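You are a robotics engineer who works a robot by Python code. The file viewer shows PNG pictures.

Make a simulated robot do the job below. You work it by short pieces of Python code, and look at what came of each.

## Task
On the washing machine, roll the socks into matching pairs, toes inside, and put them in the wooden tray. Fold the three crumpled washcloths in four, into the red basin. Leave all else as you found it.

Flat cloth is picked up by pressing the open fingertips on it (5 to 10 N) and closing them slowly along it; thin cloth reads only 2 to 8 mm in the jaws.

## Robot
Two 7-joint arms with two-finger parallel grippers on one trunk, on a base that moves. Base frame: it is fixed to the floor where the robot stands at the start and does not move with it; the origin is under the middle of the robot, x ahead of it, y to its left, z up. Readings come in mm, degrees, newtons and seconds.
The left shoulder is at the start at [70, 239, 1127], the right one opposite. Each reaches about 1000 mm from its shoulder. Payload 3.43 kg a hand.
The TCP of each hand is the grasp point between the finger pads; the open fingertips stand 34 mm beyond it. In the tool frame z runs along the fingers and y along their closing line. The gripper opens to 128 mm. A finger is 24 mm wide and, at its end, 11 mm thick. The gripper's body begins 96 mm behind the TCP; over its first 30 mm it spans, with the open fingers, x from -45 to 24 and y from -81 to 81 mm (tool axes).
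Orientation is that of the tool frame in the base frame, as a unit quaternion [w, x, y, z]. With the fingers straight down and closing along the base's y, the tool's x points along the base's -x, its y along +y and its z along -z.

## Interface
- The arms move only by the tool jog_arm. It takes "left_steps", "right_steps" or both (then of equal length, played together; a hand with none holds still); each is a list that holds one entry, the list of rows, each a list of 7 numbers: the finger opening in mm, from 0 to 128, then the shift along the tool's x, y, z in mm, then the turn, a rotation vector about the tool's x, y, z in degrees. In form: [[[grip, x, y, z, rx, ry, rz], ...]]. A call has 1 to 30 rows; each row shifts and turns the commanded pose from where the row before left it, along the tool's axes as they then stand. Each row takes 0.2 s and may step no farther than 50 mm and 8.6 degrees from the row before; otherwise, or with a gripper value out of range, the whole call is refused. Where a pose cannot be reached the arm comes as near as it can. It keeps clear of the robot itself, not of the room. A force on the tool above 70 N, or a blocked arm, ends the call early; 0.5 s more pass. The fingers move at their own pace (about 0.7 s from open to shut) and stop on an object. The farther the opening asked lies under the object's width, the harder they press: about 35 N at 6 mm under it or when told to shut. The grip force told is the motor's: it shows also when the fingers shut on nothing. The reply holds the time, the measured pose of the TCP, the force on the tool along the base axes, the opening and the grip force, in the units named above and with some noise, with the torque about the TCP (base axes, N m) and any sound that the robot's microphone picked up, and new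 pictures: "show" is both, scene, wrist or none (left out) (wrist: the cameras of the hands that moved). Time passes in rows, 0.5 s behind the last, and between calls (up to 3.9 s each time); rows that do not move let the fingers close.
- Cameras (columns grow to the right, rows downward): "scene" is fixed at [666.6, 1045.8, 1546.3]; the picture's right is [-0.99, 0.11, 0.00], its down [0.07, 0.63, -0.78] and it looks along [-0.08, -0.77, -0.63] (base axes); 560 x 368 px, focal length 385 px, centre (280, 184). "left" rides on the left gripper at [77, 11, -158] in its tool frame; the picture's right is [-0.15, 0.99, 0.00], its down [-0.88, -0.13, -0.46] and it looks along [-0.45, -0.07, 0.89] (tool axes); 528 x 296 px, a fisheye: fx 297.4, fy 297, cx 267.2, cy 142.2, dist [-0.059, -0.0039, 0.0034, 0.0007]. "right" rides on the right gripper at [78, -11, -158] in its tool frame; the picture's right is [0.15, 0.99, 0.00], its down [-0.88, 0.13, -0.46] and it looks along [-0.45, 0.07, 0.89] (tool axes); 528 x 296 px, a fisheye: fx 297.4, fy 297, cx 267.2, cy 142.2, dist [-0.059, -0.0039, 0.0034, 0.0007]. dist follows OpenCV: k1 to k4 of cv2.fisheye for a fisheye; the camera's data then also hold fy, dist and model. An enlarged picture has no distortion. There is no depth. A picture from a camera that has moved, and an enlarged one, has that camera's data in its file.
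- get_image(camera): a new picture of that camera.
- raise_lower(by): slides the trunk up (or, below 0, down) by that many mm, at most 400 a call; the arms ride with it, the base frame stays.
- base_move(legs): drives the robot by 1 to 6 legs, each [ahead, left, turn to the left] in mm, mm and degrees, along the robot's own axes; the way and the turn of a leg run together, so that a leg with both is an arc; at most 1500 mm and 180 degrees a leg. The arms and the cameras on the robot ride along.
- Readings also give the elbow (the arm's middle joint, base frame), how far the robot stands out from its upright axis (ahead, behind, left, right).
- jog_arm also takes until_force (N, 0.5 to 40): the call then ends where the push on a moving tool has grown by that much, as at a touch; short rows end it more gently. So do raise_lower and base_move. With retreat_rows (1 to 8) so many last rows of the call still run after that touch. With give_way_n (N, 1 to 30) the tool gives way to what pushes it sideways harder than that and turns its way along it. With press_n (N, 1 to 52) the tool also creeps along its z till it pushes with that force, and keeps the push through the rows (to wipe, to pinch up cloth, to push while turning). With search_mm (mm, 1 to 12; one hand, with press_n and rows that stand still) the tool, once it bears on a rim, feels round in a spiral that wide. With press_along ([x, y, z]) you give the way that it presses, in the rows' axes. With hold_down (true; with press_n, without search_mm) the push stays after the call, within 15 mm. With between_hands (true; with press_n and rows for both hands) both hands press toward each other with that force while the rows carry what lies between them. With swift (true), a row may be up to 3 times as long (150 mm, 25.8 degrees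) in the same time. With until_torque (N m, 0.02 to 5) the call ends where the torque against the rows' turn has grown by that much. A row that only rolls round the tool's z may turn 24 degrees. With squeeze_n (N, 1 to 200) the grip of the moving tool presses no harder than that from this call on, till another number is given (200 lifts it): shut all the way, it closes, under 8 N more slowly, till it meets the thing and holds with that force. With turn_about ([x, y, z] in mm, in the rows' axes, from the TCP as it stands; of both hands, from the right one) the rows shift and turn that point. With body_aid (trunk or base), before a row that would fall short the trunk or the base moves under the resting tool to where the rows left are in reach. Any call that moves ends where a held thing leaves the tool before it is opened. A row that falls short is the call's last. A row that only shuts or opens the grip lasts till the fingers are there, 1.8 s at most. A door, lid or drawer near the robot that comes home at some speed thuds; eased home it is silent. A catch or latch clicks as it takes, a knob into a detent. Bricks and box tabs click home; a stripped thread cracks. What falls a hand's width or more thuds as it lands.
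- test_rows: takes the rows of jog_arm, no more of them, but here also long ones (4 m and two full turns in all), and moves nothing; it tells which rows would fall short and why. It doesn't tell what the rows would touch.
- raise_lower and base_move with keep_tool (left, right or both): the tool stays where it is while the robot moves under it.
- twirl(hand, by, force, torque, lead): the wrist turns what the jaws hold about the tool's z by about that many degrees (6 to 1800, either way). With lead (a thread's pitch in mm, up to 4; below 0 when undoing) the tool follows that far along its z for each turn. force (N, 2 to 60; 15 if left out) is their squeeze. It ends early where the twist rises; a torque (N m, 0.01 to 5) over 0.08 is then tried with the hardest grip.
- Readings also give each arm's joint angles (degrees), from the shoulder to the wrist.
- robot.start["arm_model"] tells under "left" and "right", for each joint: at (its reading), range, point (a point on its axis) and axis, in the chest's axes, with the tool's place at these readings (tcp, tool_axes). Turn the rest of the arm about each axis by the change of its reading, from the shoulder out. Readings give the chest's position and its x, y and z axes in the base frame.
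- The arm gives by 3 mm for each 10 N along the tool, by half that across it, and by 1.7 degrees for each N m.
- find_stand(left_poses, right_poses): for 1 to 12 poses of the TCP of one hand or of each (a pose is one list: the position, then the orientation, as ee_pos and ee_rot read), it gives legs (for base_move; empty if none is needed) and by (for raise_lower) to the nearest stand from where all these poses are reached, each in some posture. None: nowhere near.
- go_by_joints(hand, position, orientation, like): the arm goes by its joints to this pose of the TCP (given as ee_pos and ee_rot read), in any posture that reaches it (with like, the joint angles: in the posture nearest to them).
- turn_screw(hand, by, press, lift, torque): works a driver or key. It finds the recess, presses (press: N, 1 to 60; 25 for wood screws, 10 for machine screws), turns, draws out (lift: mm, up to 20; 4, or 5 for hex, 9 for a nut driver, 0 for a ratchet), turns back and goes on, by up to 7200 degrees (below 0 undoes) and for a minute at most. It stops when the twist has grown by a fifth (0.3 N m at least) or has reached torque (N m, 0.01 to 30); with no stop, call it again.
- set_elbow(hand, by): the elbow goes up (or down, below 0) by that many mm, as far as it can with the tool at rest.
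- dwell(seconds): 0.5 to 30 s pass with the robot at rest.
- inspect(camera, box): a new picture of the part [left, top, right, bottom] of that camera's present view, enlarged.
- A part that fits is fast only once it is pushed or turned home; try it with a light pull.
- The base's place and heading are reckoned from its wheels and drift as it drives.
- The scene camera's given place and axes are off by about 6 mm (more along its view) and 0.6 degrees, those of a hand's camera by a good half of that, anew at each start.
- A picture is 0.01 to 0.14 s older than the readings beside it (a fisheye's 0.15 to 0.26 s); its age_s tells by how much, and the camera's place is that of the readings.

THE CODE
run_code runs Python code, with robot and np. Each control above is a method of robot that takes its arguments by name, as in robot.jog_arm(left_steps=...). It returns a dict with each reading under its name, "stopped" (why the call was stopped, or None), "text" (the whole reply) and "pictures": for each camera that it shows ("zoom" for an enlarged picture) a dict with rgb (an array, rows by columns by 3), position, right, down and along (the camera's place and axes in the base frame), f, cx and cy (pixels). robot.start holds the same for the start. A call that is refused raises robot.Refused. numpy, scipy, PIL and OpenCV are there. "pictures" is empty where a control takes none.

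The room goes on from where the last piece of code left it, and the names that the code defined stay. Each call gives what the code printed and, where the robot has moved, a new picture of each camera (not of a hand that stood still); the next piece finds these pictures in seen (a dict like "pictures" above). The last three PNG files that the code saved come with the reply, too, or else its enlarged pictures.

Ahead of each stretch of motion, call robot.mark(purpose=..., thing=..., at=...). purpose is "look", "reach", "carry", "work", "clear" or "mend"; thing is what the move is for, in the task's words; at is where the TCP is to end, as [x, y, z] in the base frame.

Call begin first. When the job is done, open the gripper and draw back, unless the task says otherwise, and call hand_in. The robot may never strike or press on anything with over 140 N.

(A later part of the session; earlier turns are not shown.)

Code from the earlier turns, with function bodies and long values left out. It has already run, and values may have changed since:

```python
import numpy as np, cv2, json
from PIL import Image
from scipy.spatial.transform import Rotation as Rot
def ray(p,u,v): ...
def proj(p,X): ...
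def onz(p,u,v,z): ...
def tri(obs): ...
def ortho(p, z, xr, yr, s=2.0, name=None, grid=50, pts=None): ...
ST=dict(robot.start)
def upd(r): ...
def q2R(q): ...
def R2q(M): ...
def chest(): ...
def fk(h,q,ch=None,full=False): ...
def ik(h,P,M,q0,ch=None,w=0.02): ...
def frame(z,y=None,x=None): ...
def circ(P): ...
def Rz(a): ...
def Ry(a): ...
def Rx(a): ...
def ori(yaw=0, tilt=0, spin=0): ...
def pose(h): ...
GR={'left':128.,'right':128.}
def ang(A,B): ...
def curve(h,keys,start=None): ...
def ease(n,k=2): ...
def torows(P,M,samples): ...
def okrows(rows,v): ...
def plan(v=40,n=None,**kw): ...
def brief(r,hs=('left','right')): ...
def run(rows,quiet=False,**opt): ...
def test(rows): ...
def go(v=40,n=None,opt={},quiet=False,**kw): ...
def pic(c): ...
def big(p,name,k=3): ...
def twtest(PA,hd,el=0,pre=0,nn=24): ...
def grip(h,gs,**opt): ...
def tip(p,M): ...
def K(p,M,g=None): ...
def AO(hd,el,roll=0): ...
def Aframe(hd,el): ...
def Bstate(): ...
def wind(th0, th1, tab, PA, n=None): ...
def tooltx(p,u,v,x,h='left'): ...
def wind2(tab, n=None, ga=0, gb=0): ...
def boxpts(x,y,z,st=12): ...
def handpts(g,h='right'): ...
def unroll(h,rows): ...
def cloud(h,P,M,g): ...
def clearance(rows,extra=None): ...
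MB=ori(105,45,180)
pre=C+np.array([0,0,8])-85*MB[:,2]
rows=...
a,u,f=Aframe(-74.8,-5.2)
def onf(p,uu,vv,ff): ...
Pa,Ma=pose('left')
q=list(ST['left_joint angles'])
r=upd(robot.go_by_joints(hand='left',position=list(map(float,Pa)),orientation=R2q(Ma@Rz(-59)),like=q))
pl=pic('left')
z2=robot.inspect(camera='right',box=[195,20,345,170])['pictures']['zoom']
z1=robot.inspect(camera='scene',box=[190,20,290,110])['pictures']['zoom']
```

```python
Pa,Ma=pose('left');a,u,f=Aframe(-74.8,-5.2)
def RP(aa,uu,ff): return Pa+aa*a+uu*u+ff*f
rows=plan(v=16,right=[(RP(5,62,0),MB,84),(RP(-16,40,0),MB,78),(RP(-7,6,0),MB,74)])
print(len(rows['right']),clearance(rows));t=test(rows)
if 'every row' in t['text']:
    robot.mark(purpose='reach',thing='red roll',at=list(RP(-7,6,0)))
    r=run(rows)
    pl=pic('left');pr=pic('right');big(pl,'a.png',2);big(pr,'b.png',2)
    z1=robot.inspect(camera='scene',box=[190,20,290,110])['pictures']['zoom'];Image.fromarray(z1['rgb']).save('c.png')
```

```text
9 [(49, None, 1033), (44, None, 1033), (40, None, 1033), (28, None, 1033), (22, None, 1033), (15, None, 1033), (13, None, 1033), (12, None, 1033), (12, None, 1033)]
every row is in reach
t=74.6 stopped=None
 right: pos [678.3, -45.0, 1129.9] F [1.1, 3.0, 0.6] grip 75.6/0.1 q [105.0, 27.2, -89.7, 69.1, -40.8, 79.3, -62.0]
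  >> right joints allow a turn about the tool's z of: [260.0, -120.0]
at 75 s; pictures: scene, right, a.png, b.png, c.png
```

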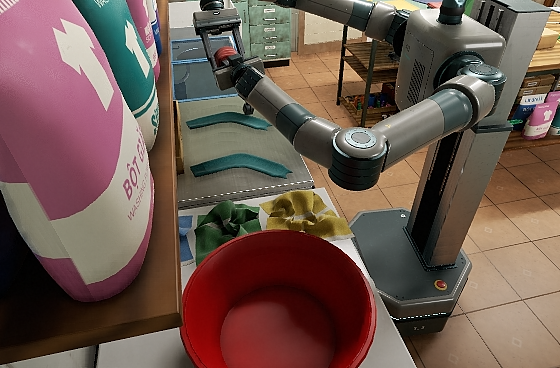

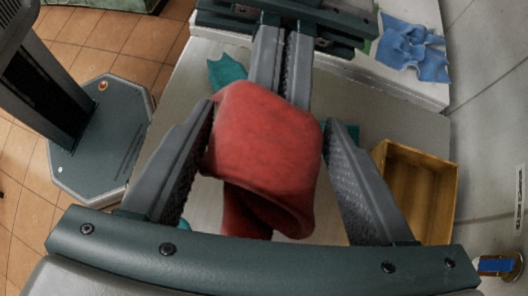

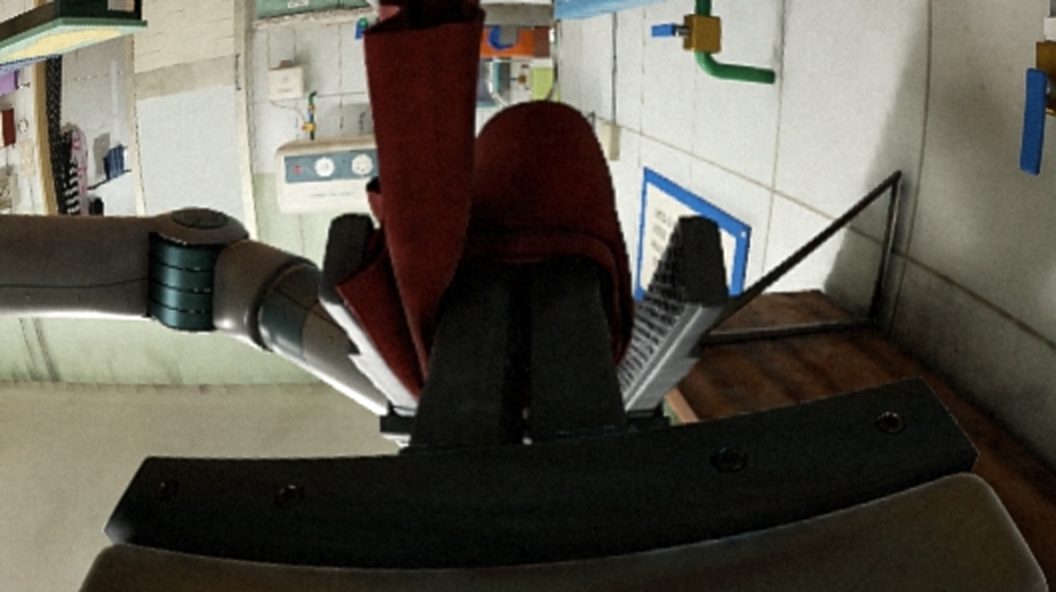

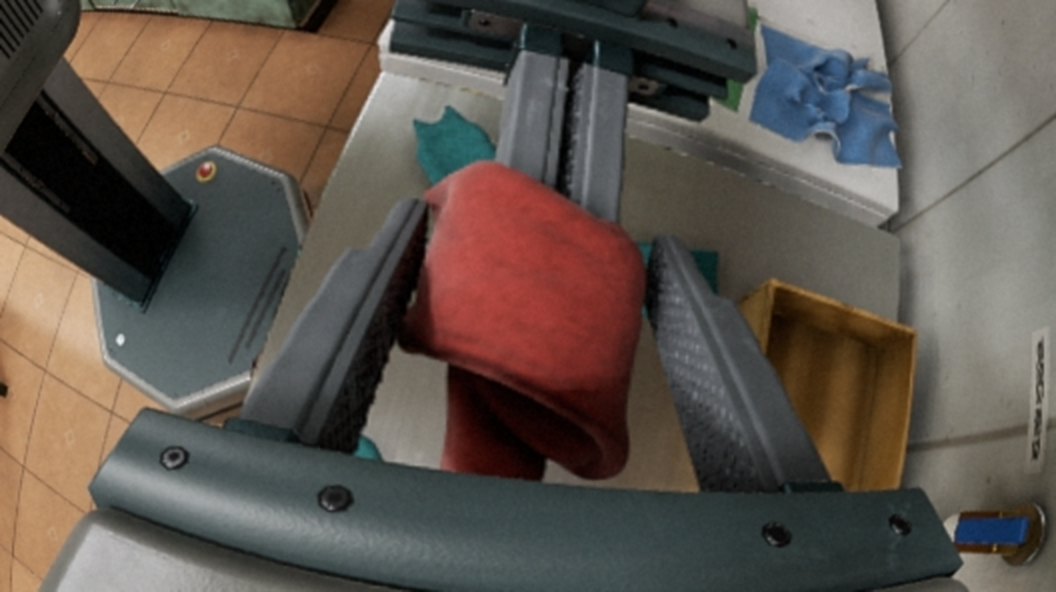

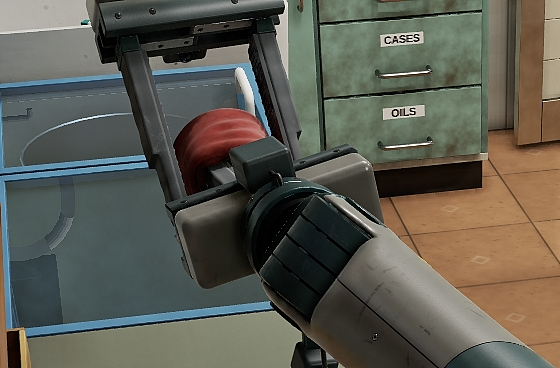

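```python
robot.mark(purpose='reach',thing='red roll',at=list(RP(3,5,-2)))
rows=plan(v=6,right=[(RP(3,5,-2),MB,66)]);n=len(rows['right']);rows['left']=[[9,0,0,0,0,0,0]]*n
r=run(rows)
r=grip('right',[0],squeeze_n=4)
big(pic('right'),'a.png',2)
robot.mark(purpose='clear',thing='left fingers out of the red roll',at=list(RP(-20,0,0)))
r=run({'left':[[9,0,0,-5,0,0,0]]*4});brief(r,['right'])
big(pic('right'),'b.png',2);big(pic('left'),'c.png',2)
```

```text
t=76.1 stopped=None
 right: pos [679.9, -55.4, 1128.7] F [0.5, 3.5, 0.7] grip 65.7/0.3 q [104.6, 28.1, -89.4, 68.9, -40.7, 80.0, -62.9]
 left: pos [680.4, -51.5, 1123.5] F [0.8, -9.5, -0.9] grip 9.2/0.1 q [88.2, 35.6, -84.0, 99.8, -45.1, 14.9, 143.2]
  >> left joints allow a turn about the tool's z of: [330.0, -130.0] | right joints allow a turn about the tool's z of: [260.0, -120.0]
t=77.1 stopped=None
 right: pos [680.1, -55.0, 1128.5] F [2.3, 3.0, 1.0] grip 57.1/2.9 q [104.6, 28.0, -89.4, 68.7, -40.6, 80.1, -62.7]
  >> right joints allow a turn about the tool's z of: [260.0, -120.0]
t=78.8 stopped=None
 left: pos [675.6, -33.4, 1125.2] F [-0.1, -13.5, -1.9] grip 7.6/0.0 q [87.7, 37.9, -82.9, 101.2, -44.4, 16.1, 142.3]
  >> left joints allow a turn about the tool's z of: [330.0, -130.0]
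t=78.8 stopped=None
 right: pos [679.6, -53.2, 1128.7] F [-0.1, 7.0, 2.3] grip 52.8/5.5 q [104.5, 27.9, -89.3, 68.9, -40.7, 79.8, -62.6]
  >> left joints allow a turn about the tool's z of: [330.0, -130.0]
at 79 s; pictures: scene, right, left, a.png, b.png, c.png
```

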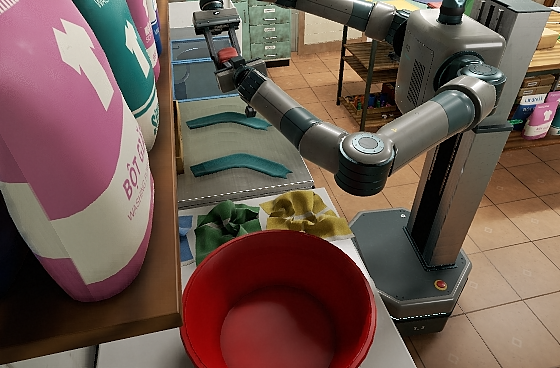

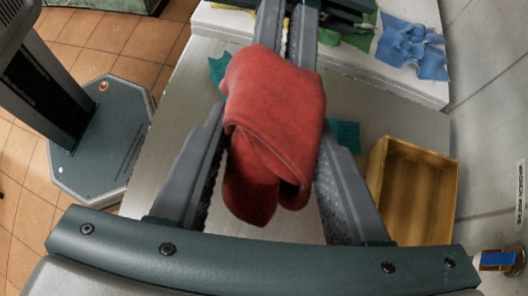

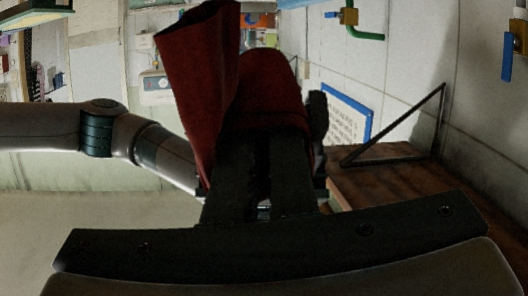

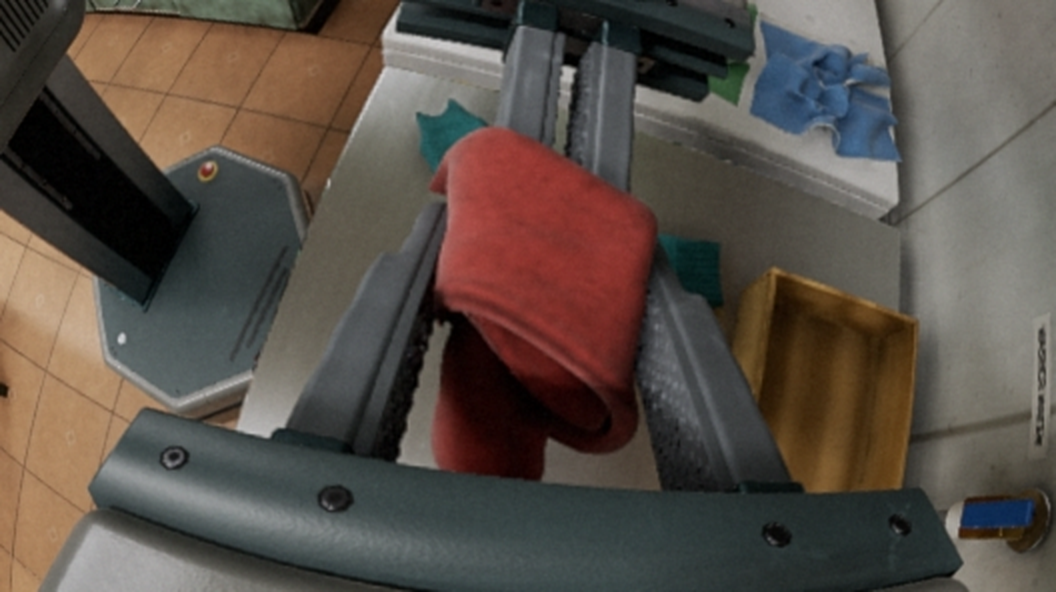

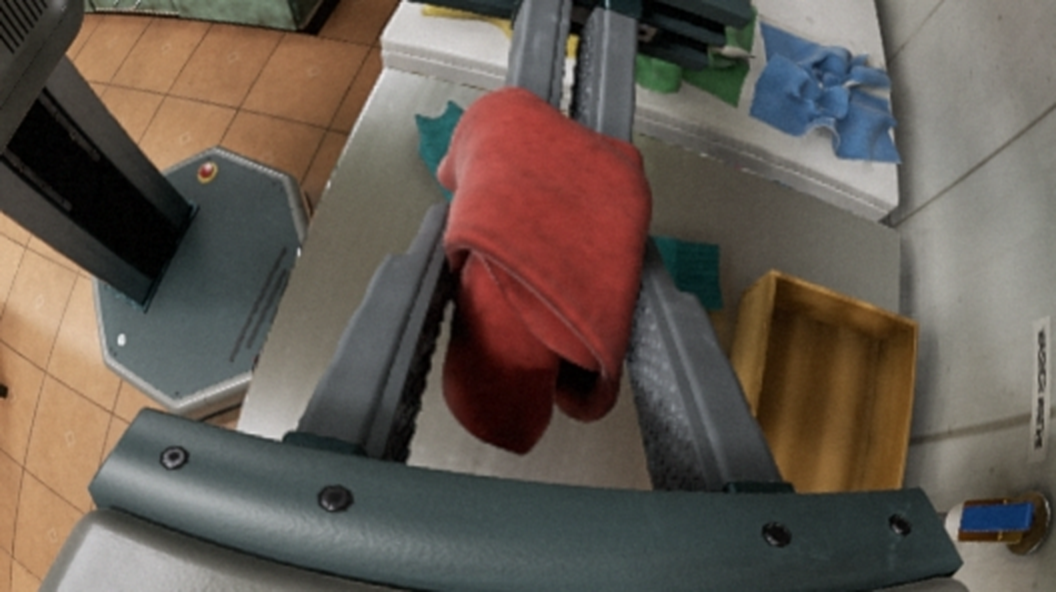

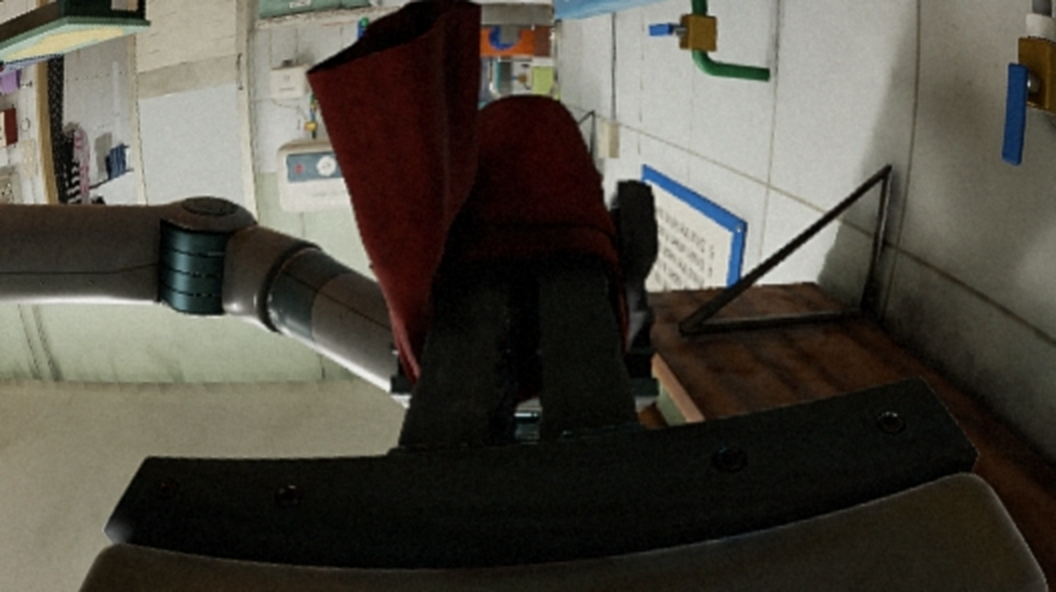

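```python
Pa,Ma=pose('left');pr=pic('right')
def onu(p,uu,vv,h):
    o,d=ray(p,uu,vv);X=o+d*((Pa+h*u-o)@u)/(d@u)-Pa;return round(X@a),round(X@f)
for nm,x,y in(('near lobe',525,453),('near lobe l',445,395),('far lobe',585,420),('top edge near',450,245),('top edge far',605,365),('inner top',555,355),('base edge near',510,90),('base edge far',635,150)):
    print(nm,[(h,onu(pr,x/2,y/2,h)) for h in(-25,0,25)])
z2=robot.inspect(camera='right',box=[180,30,360,240])['pictures']['zoom']
for aa in (0,34,60): print(aa,proj(z2,Pa+aa*a).round())
z1=robot.inspect(camera='scene',box=[195,25,275,95])
```

```text
near lobe [(-25, (73, 4)), (0, (72, 2)), (25, (70, 0))]
near lobe l [(-25, (57, -25)), (0, (57, -23)), (25, (58, -22))]
far lobe [(-25, (60, 24)), (0, (60, 19)), (25, (60, 15))]
top edge near [(-25, (4, -30)), (0, (11, -28)), (25, (18, -26))]
top edge far [(-25, (40, 29)), (0, (42, 24)), (25, (45, 19))]
inner top [(-25, (38, 11)), (0, (41, 8)), (25, (44, 5))]
base edge near [(-25, (-63, -17)), (0, (-47, -17)), (25, (-32, -16))]
base edge far [(-25, (-44, 34)), (0, (-31, 28)), (25, (-18, 23))]
0 [266. 213.]
34 [253. 335.]
60 [241. 435.]
at 79 s; pictures: 167_zoom.png, 168_zoom.png
```

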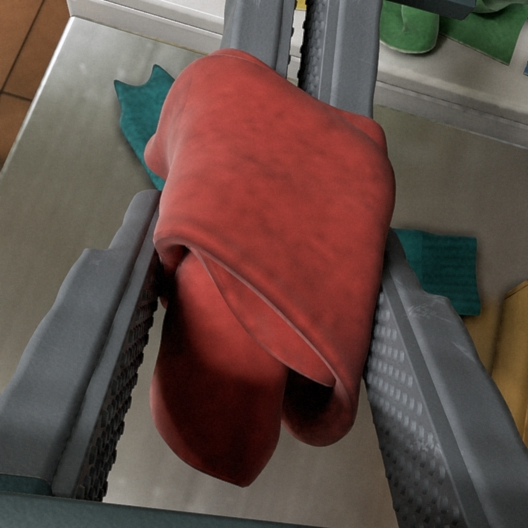

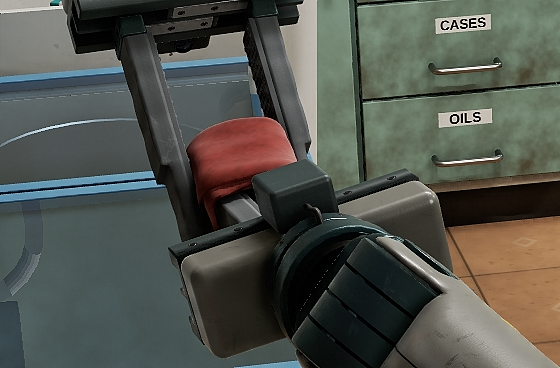

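```python
robot.mark(purpose='mend',thing='red roll, held at its free end',at=list(RP(71,2,-1)))
GR['right']=68
rows=plan(v=14,right=[(RP(71,2,-1),MB,68)]);rows['right']=[[68,0,0,0,0,0,0]]+rows['right']
r=run(rows,quiet=True)
big(pic('right'),'a.png',2)
r=run({'right':[[30,0,0,0.05,0,0,0],[0,0,0,0,0,0,0]]},squeeze_n=25)
big(pic('right'),'b.png',2)
if 2<ST['right_grip_width']<20:
    robot.mark(purpose='clear',thing='left fingers out of the red roll',at=list(RP(-35,0,0)))
    r=run({'left':[[12,0,0,-3,0,0,0]]+[[12,0,0,-8,0,0,0]]*4});brief(r,['right'])
    big(pic('right'),'c.png',2)
```

```text
t=85.3 stopped=None
 right: pos [693.8, -104.7, 1120.2] F [0.3, 2.2, 0.7] grip 2.0/21.5 q [103.3, 30.7, -88.5, 65.3, -41.5, 84.6, -66.9]
  >> right joints allow a turn about the tool's z of: [270.0, -110.0]
at 85 s; pictures: scene, right, a.png, b.png
```

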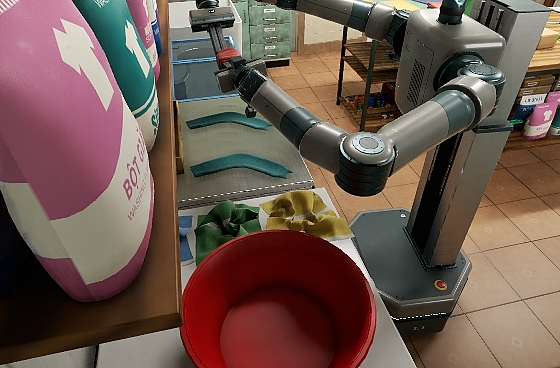

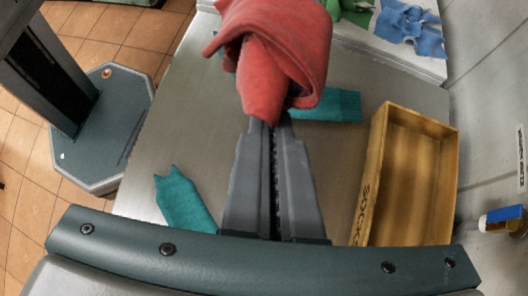

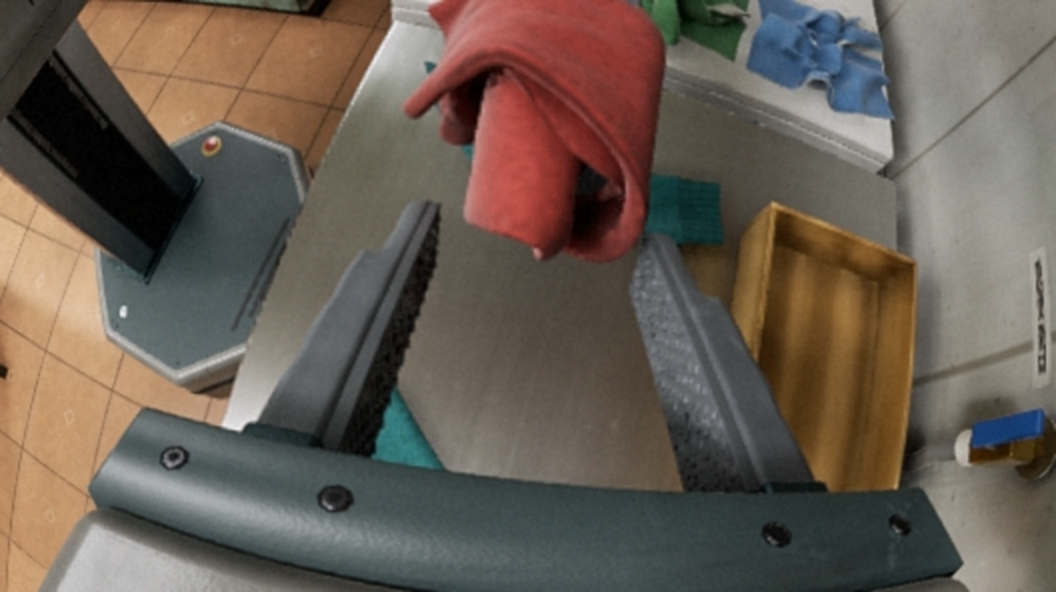

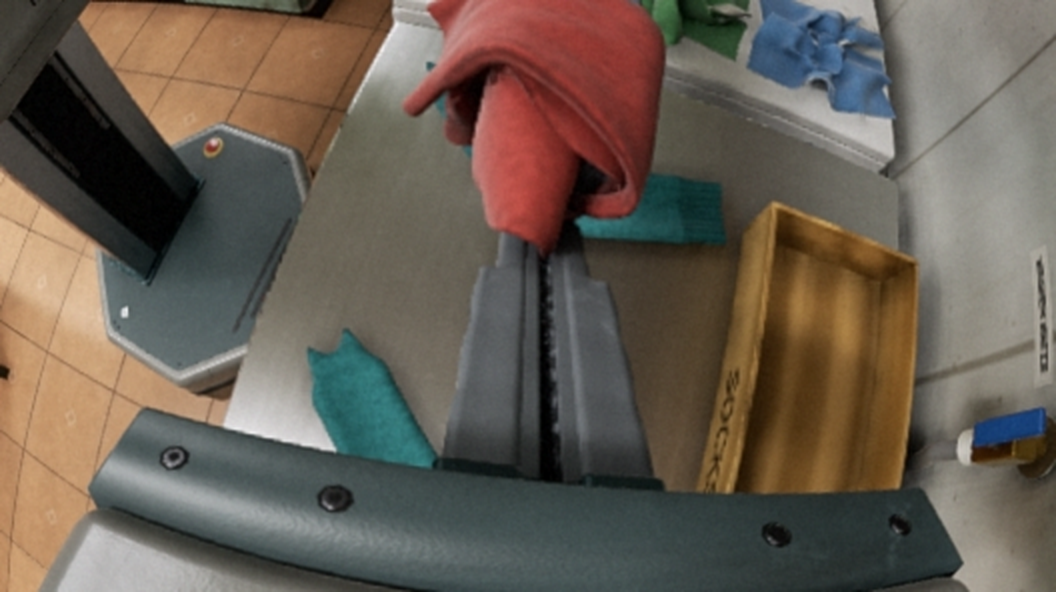

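```python
z2=robot.inspect(camera='right',box=[195,0,345,150])['pictures']['zoom']
z1=robot.inspect(camera='scene',box=[195,25,275,95])['pictures']['zoom']
z3=robot.inspect(camera='left',box=[140,0,360,200])['pictures']['zoom']
for aa,uu in ((0,0),(34,0),(34,12),(34,-12),(60,0)): print(aa,uu,proj(z2,Pa+aa*a+uu*u).round())
```

```text
0 0 [294. 160.]
34 0 [277. 308.]
34 12 [285. 282.]
34 -12 [271. 331.]
60 0 [264. 429.]
at 85 s; pictures: 174_zoom.png, 175_zoom.png, 176_zoom.png
```

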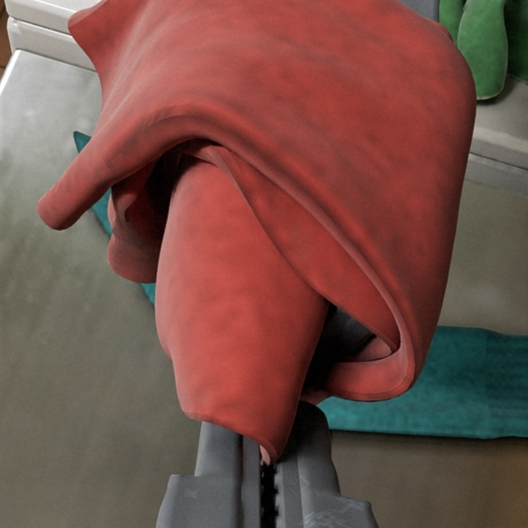

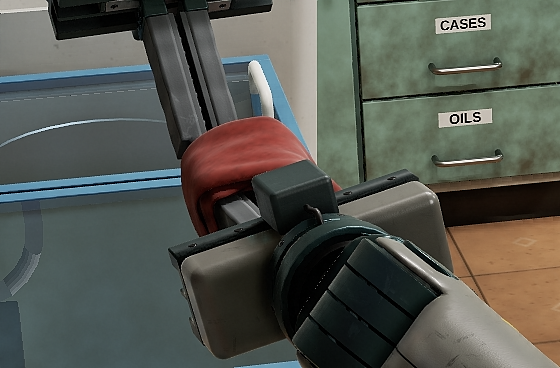

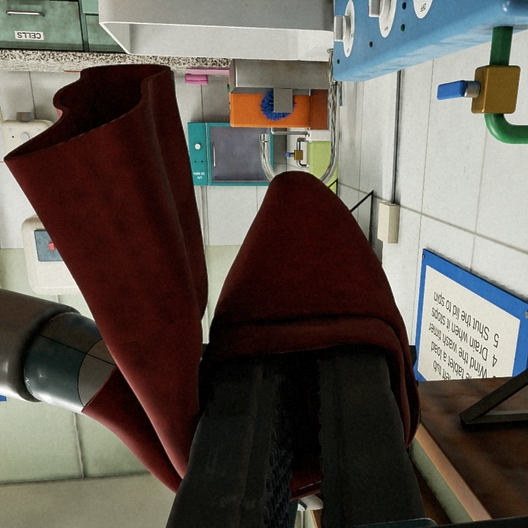

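```python
MV=frame(-u,x=-a)
robot.mark(purpose='mend',thing='red roll, held at its free end',at=list(RP(49,5,1)))
GR['right']=78
rows=plan(v=30,right=[(RP(49,5,1),MV,78)]);rows['right']=[[78,0,0,0,0,0,0]]+rows['right']
print(clearance(rows));t=test(rows)
if 'every row' in t['text']:
    r=run(rows);print(ST['right_elbow'])
    big(pic('right'),'a.png',2)
    r=run({'right':[[40,0,0,0.05,0,0,0],[0,0,0,0,0,0,0]]},squeeze_n=25)
    big(pic('right'),'b.png',2);big(pic('left'),'c.png',2)
```

```text
[(25, None, 1034), (25, None, 1034), (25, None, 1034), (24, None, 1034), (23, None, 1034), (22, None, 1034), (21, None, 1034), (21, None, 1034)]
every row is in reach
t=88.1 stopped=None
 right: pos [689.1, -79.3, 1126.3] F [0.7, 0.3, -0.2] grip 77.5/0.2 q [117.5, 16.5, -102.9, 66.9, -60.3, 93.2, -55.9]
  >> right joints allow a turn about the tool's z of: [250.0, -120.0]
[446.0, -331.0, 1314.0]
t=90.6 stopped=None
 right: pos [689.3, -80.2, 1125.4] F [-0.6, -4.4, 0.1] grip 5.0/17.3 q [117.4, 16.6, -102.9, 66.9, -60.4, 93.3, -55.9]
  >> right joints allow a turn about the tool's z of: [250.0, -120.0]
at 91 s; pictures: scene, right, a.png, b.png, c.png
```

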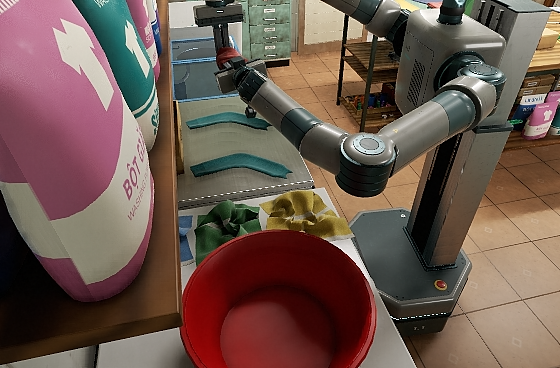

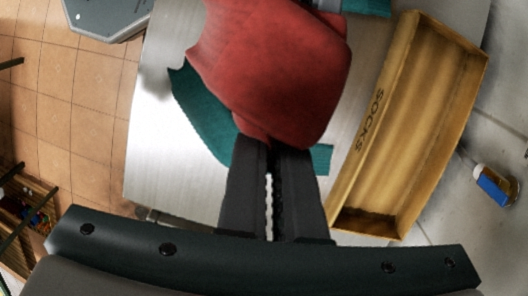

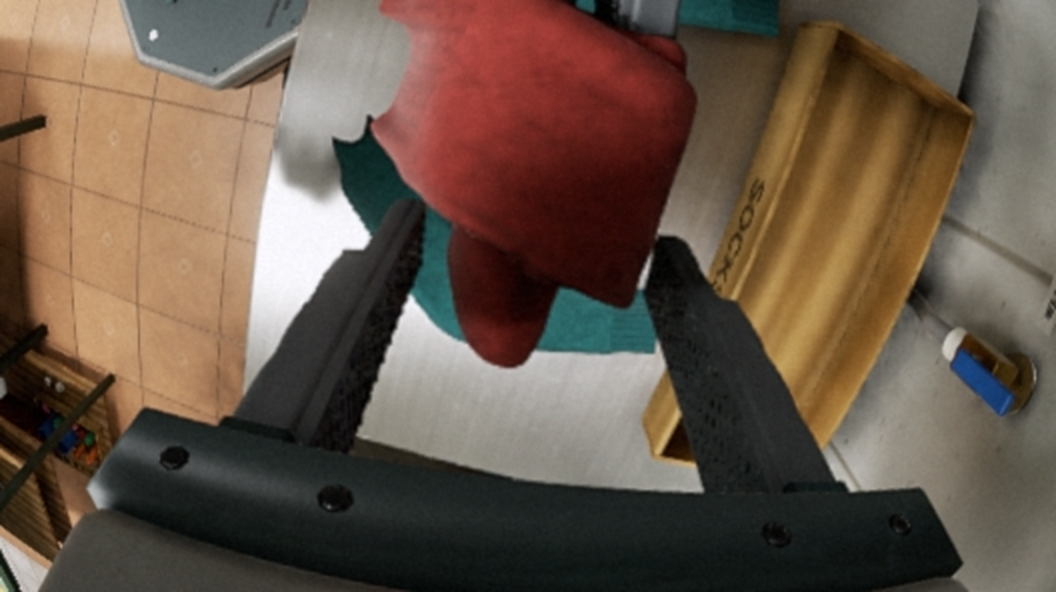

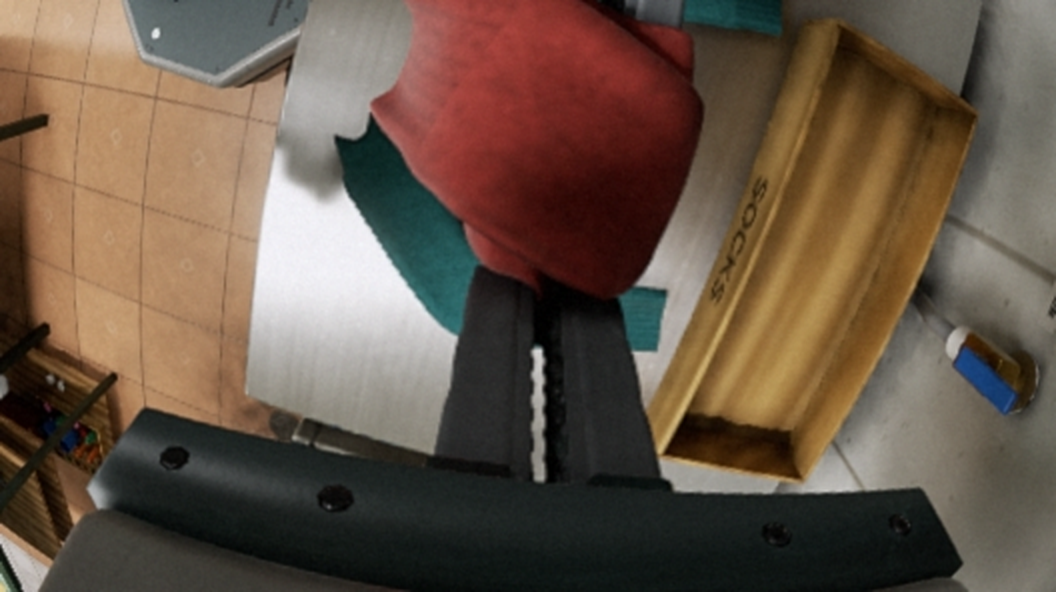

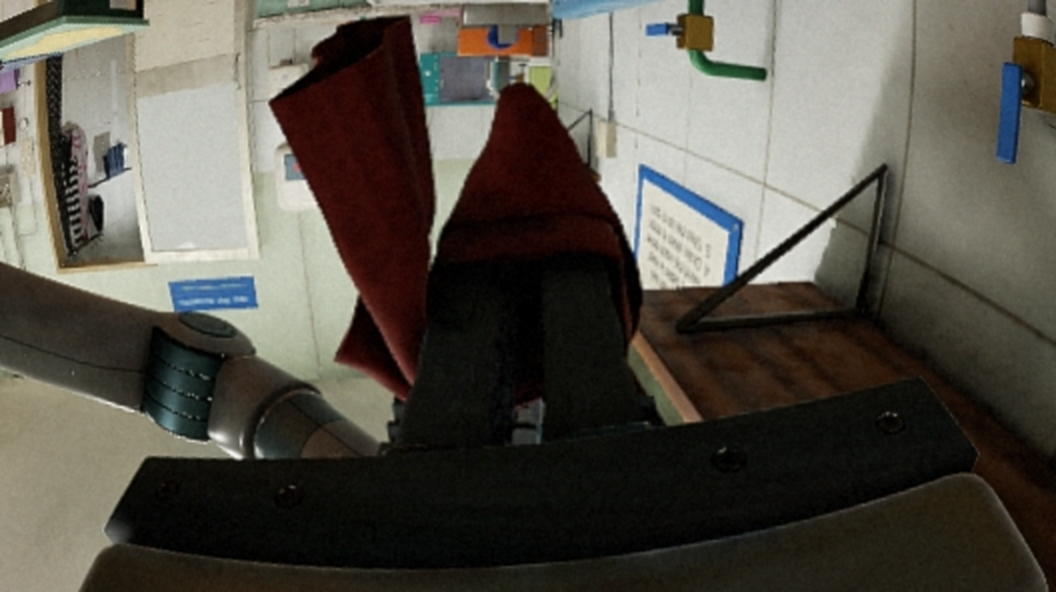

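```python
robot.mark(purpose='clear',thing='left fingers out of the red roll',at=list(RP(-30,0,0)))
r=run({'left':[[9,0,0,-3,0,0,0]]+[[9,0,0,-6.75,0,0,0]]*4});brief(r,['right'])
big(pic('right'),'b.png',2);big(pic('left'),'c.png',2)
z1=robot.inspect(camera='scene',box=[195,25,275,95])['pictures']['zoom'];Image.fromarray(z1['rgb']).save('a.png')
```

```text
t=92.1 stopped=None
 left: pos [667.2, -2.2, 1128.4] F [0.7, -9.8, -0.8] grip 9.2/0.1 q [86.8, 41.8, -81.2, 103.3, -43.0, 18.2, 141.1]
  >> left joints allow a turn about the tool's z of: [330.0, -130.0]
t=92.1 stopped=None
 right: pos [689.0, -78.8, 1126.0] F [0.6, -0.4, 0.2] grip 4.6/21.8 q [117.4, 16.4, -102.8, 66.7, -60.3, 93.4, -55.9]
  >> left joints allow a turn about the tool's z of: [330.0, -130.0]
at 93 s; pictures: scene, left, b.png, c.png, a.png
```

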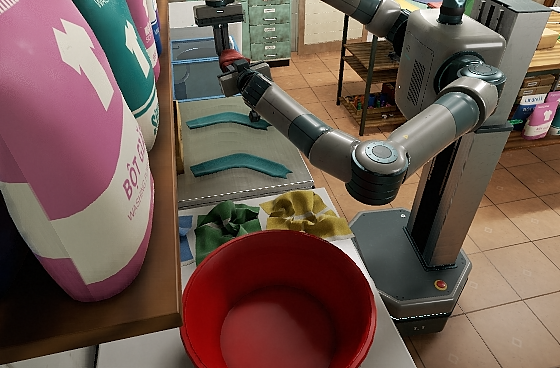

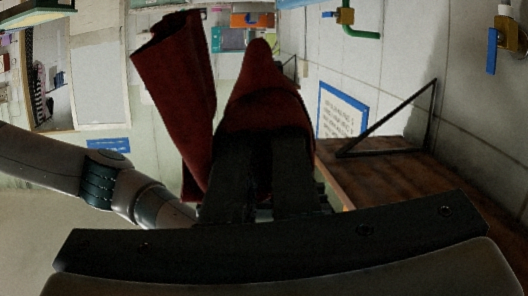

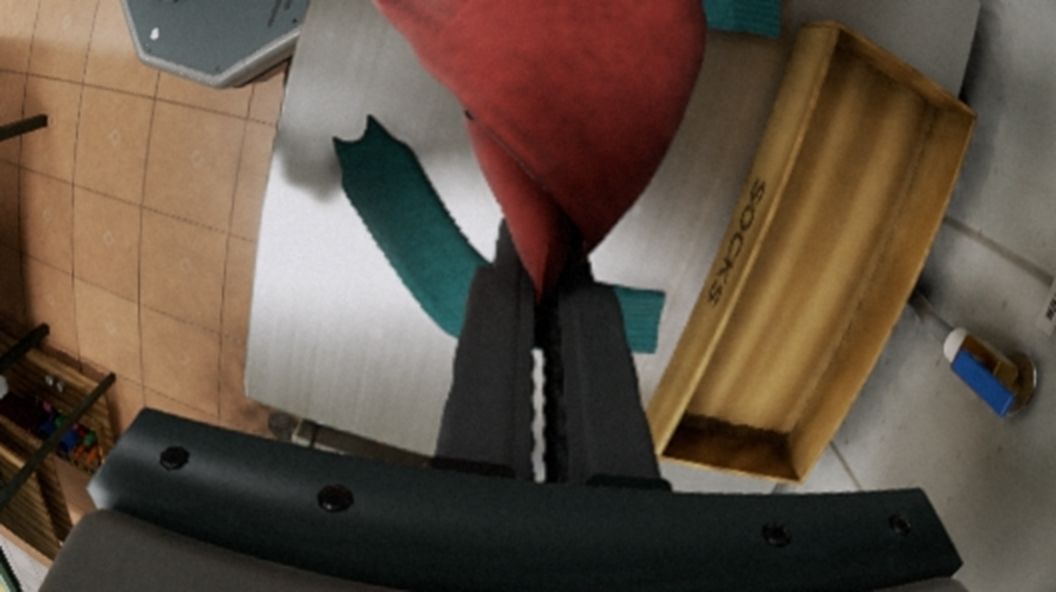

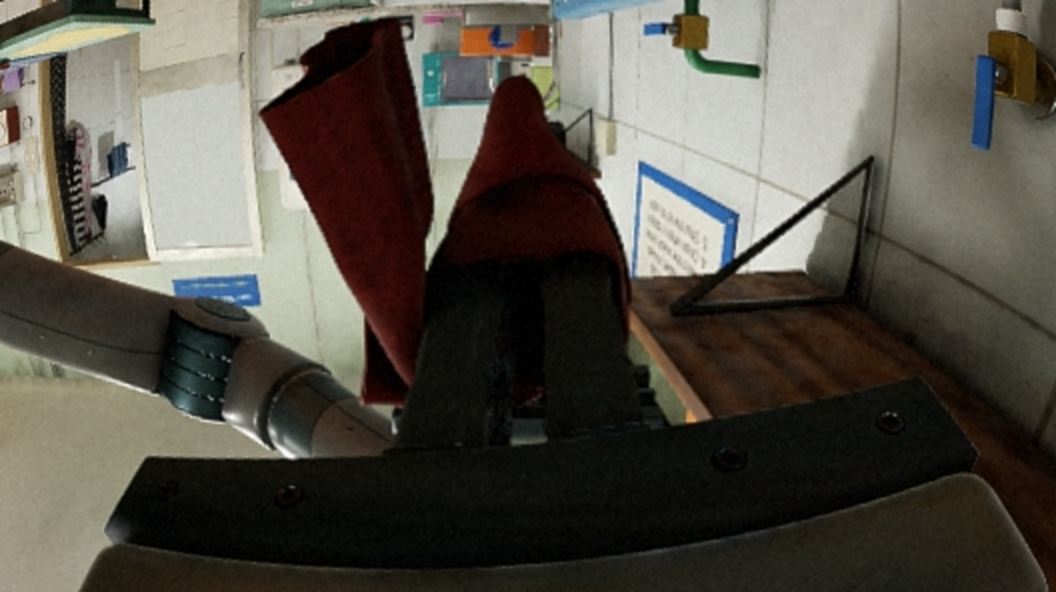

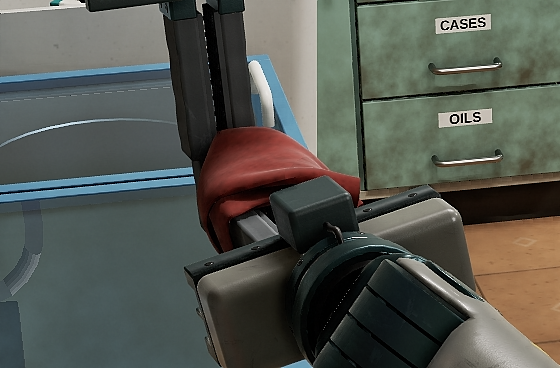

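```python
pr=pic('right')
for x,y in((755,325),(738,398),(712,400),(698,490),(672,590),(650,688),(875,340),(893,422),(920,428),(938,500),(965,590),(990,718)):
    print(tooltx(pr,x/3,y/3,12,'right'),end=' ')
Pa,Ma=pose('left');pl=pic('left')
print();print([onf(pl,x/2,y/2,-30) for x,y in((260,110),(410,20),(365,400),(410,385))])
z3=robot.inspect(camera='left',box=[110,0,360,230])['pictures']['zoom']
z2=robot.inspect(camera='right',box=[170,0,370,170])['pictures']['zoom']
```

```text
[ 12. -11.  15.] [ 12. -12. -21.] [ 12. -17. -23.] [ 12. -16. -53.] [ 12. -17. -76.] [ 12. -17. -93.] [12. 14. 16.] [ 12.  15. -23.] [ 12.  19. -23.] [ 12.  19. -47.] [ 12.  20. -69.] [ 12.  19. -93.] 
[(-100, -70), (-17, -77), (-78, -16), (-44, 6)]
at 93 s; pictures: 191_zoom.png, 192_zoom.png
```

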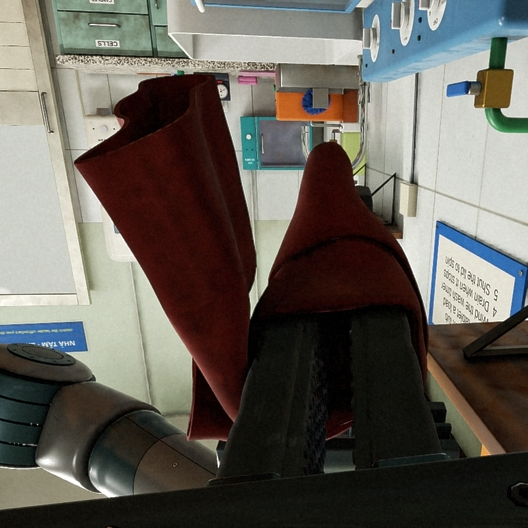

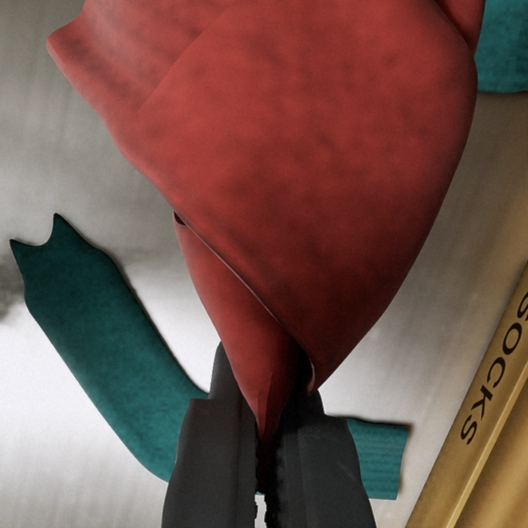

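```python
Pa,Ma=pose('left');Pb,Mb=pose('right');print((Pb-Pa)@a,(Pb-Pa)@u,(Pb-Pa)@f, 'A closing line vs f',np.degrees(np.arccos(abs(Ma[:,1]@f))))
robot.mark(purpose='mend',thing='red roll, pushed together',at=list(RP(53,5,0)))
r=go(v=10,right=[(RP(53,5,0),MV,0)],quiet=True)
MS=frame(-u,x=-a)
# roll the closing line with the left hand's (9 deg)
MS=Rot.from_rotvec(-a*np.radians(9)).as_matrix()@MS
print(MS[:,1],Ma[:,1])
us=-MS[:,2]
GR['right']=70
rows=plan(v=24,right=[(RP(56,0,0)+70*us,MS,66),(RP(-10,0,0)+84*us,MS,56),(RP(-73,0,0)+72*us,MS,48),(RP(-74,0,0)+52*us,MS,46)]);rows['right']=[[70,0,0,0,0,0,0]]+rows['right']
print(clearance(rows));t=test(rows)
if 'every row' in t['text']:
    robot.mark(purpose='mend',thing='red roll, from behind',at=list(RP(-74,0,0)+52*us))
    r=run(rows)
    big(pic('right'),'a.png',2);big(pic('left'),'b.png',2)
    z1=robot.inspect(camera='scene',box=[195,25,275,95])['pictures']['zoom'];Image.fromarray(z1['rgb']).save('c.png')
```

```text
79.525755782759 4.82749247347512 0.9536684956061106 A closing line vs f 8.972381775355727
[ 0.94941821  0.27264326 -0.15579064] [ 0.94879341  0.27523006 -0.15504671]
[(19, None, 1037), (19, None, 1037), (18, None, 1037), (20, None, 1037), (31, None, 1037), (35, None, 1037), (39, None, 1037), (38, None, 1037), (36, None, 1037), (27, None, 1037), (14, None, 1037), (11, None, 1037), (7, None, 1037)]
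every row is in reach
t=98.4 stopped=None
 right: pos [657.4, 66.2, 1187.4] F [0.4, 1.1, -0.4] grip 45.5/0.1 q [118.6, -7.5, -100.8, 35.8, -51.8, 109.4, -58.4]
  >> right joints allow a turn about the tool's z of: [240.0, -110.0]
at 98 s; pictures: scene, right, a.png, b.png, c.png
```

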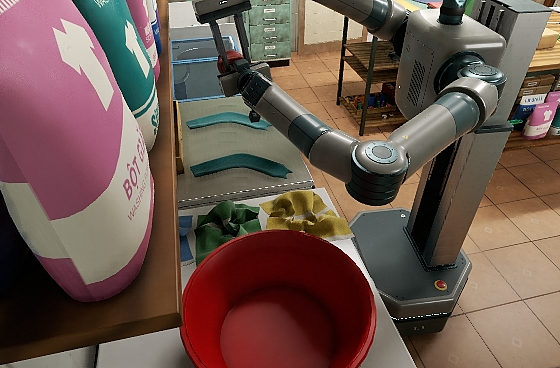

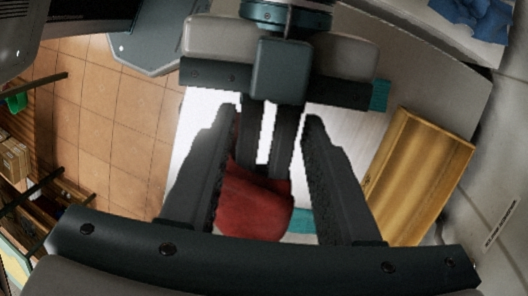

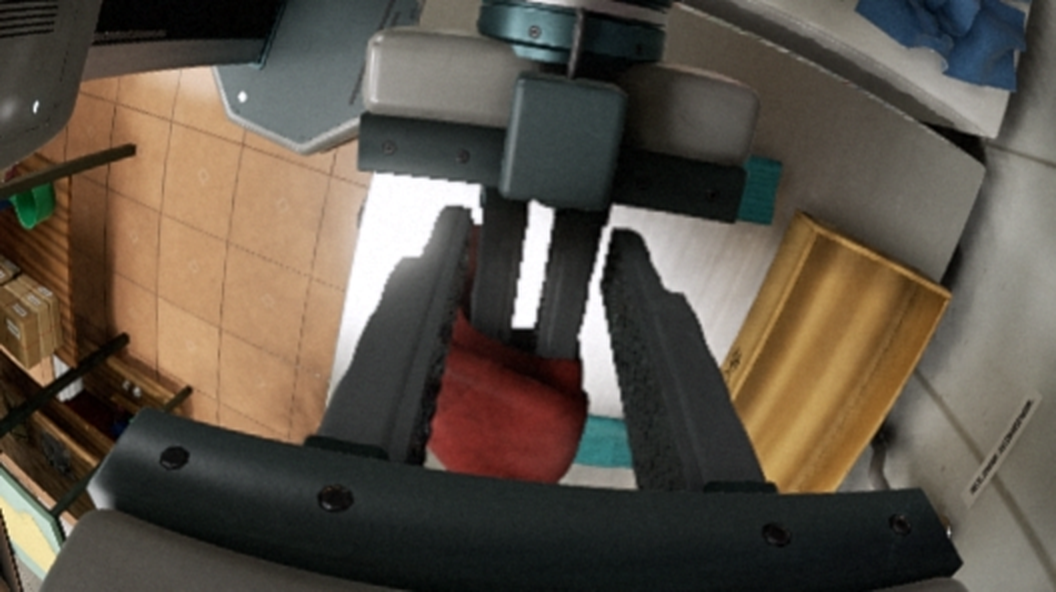

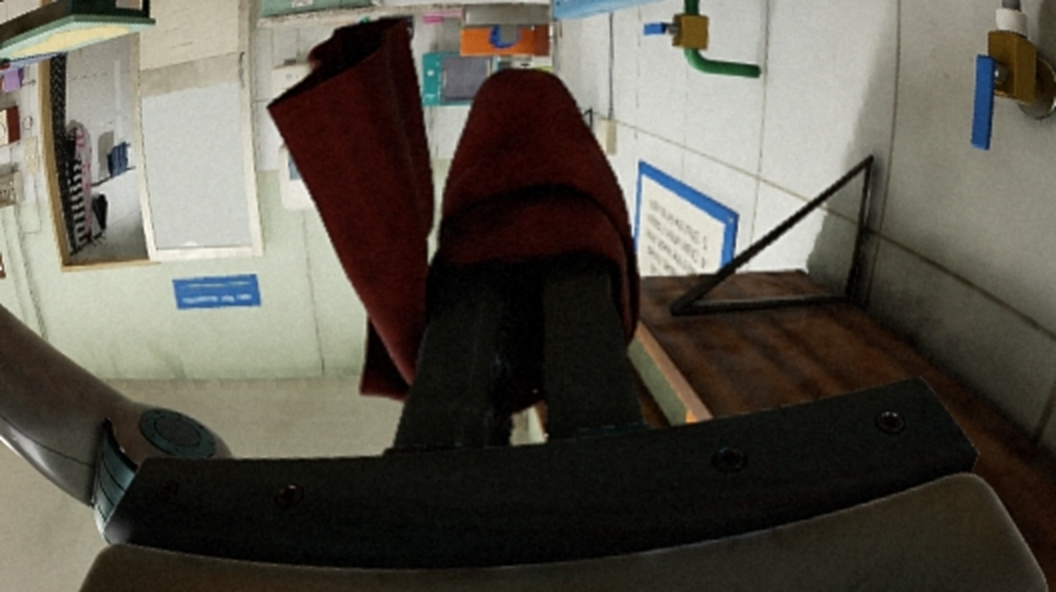

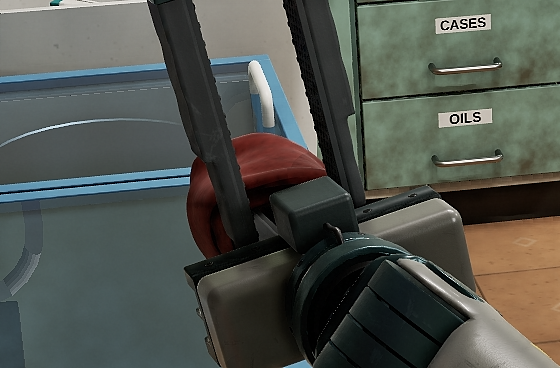

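```python
robot.mark(purpose='mend',thing='red roll, pushed toward the fingertips',at=list(RP(-74,0,-1)+19*us))
r=go(v=8,right=[(RP(-74,0,-1)+19*us,MS,46)],opt=dict(until_force=4))
big(pic('right'),'a.png',2)
if not r['stopped']:
    r=run({'left':[[9,0,0,-5,0,0,0]]*11},until_force=8);brief(r,['right'])
    big(pic('right'),'b.png',2);big(pic('left'),'c.png',2)
```

```text
t=99.7 stopped=stopped in row 3 (right hand): the force on the tool changed by as much as was asked (hand on the other arm); the commanded pose now lies on the row's line, as far along as the tool got
 right: pos [655.0, 65.6, 1180.9] F [1.0, 1.0, 0.8] grip 45.5/0.3 q [118.4, -6.3, -100.6, 38.9, -51.9, 108.1, -57.0]
  >> right joints allow a turn about the tool's z of: [240.0, -110.0] | stopped in row 3 (right hand): the force on the tool changed by as much as was asked (hand on the other arm); the commanded pose now lies on the row's line, as far along as the tool got
at 100 s; pictures: scene, right, a.png
```

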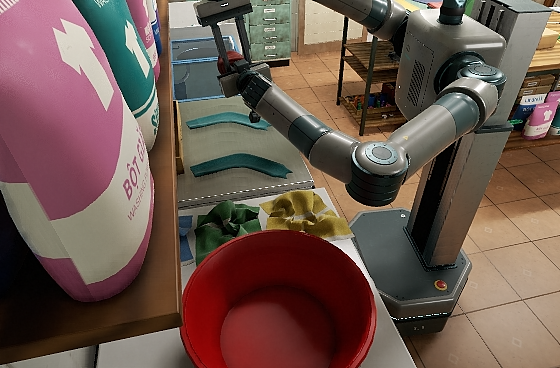

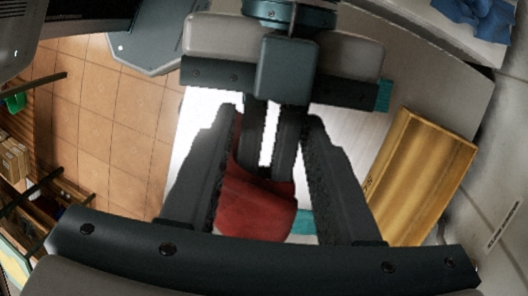

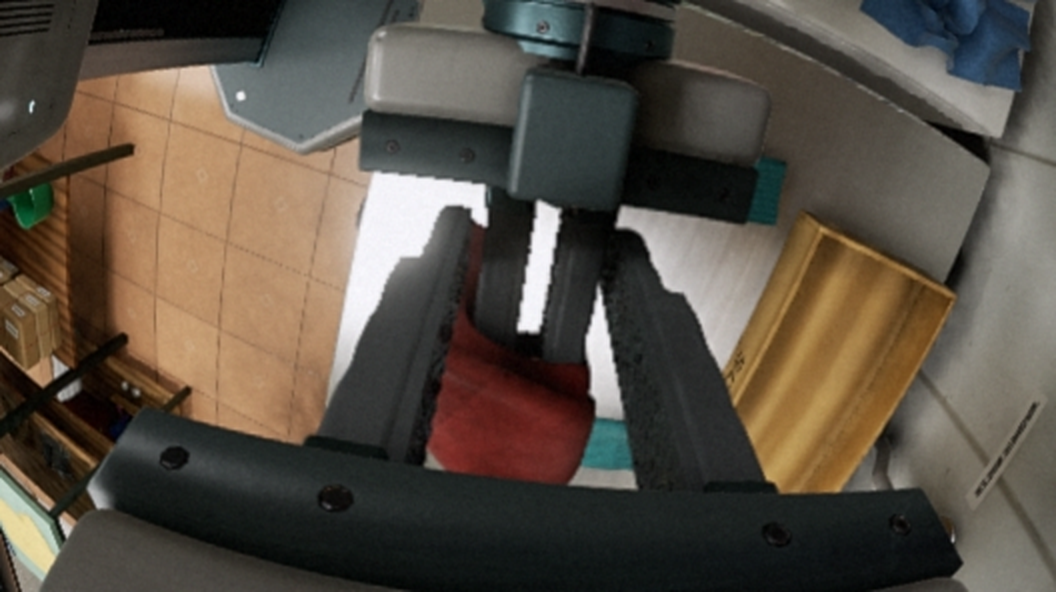

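```python
r=go(v=6,right=[(RP(-74,0,1.5)+47*us,MS,49),(RP(-74,0,1.5)+19*us,MS,49)],opt=dict(until_force=4))
big(pic('right'),'a.png',2)
if not r['stopped']:
    r=run({'left':[[9,0,0,-5,0,0,0]]*11},until_force=8);brief(r,['right'])
    big(pic('right'),'b.png',2);big(pic('left'),'c.png',2)
```

```text
t=102.2 stopped=None
 right: pos [652.9, 69.3, 1153.6] F [0.7, 1.0, 0.2] grip 48.5/0.0 q [117.1, -4.8, -100.9, 44.5, -52.8, 104.7, -54.2]
  >> right joints allow a turn about the tool's z of: [240.0, -120.0]
t=104.9 stopped=None
 left: pos [653.0, 50.6, 1132.5] F [0.5, -10.7, -1.3] grip 9.2/0.1 q [84.7, 48.2, -77.6, 105.9, -40.2, 22.6, 138.3]
  >> left joints allow a turn about the tool's z of: [330.0, -120.0]
t=104.9 stopped=None
 right: pos [652.8, 69.8, 1153.8] F [1.0, 2.5, 0.3] grip 48.5/0.1 q [117.1, -4.8, -100.9, 44.5, -52.8, 104.7, -54.2]
  >> left joints allow a turn about the tool's z of: [330.0, -120.0]
at 105 s; pictures: scene, right, left, a.png, b.png, c.png
```

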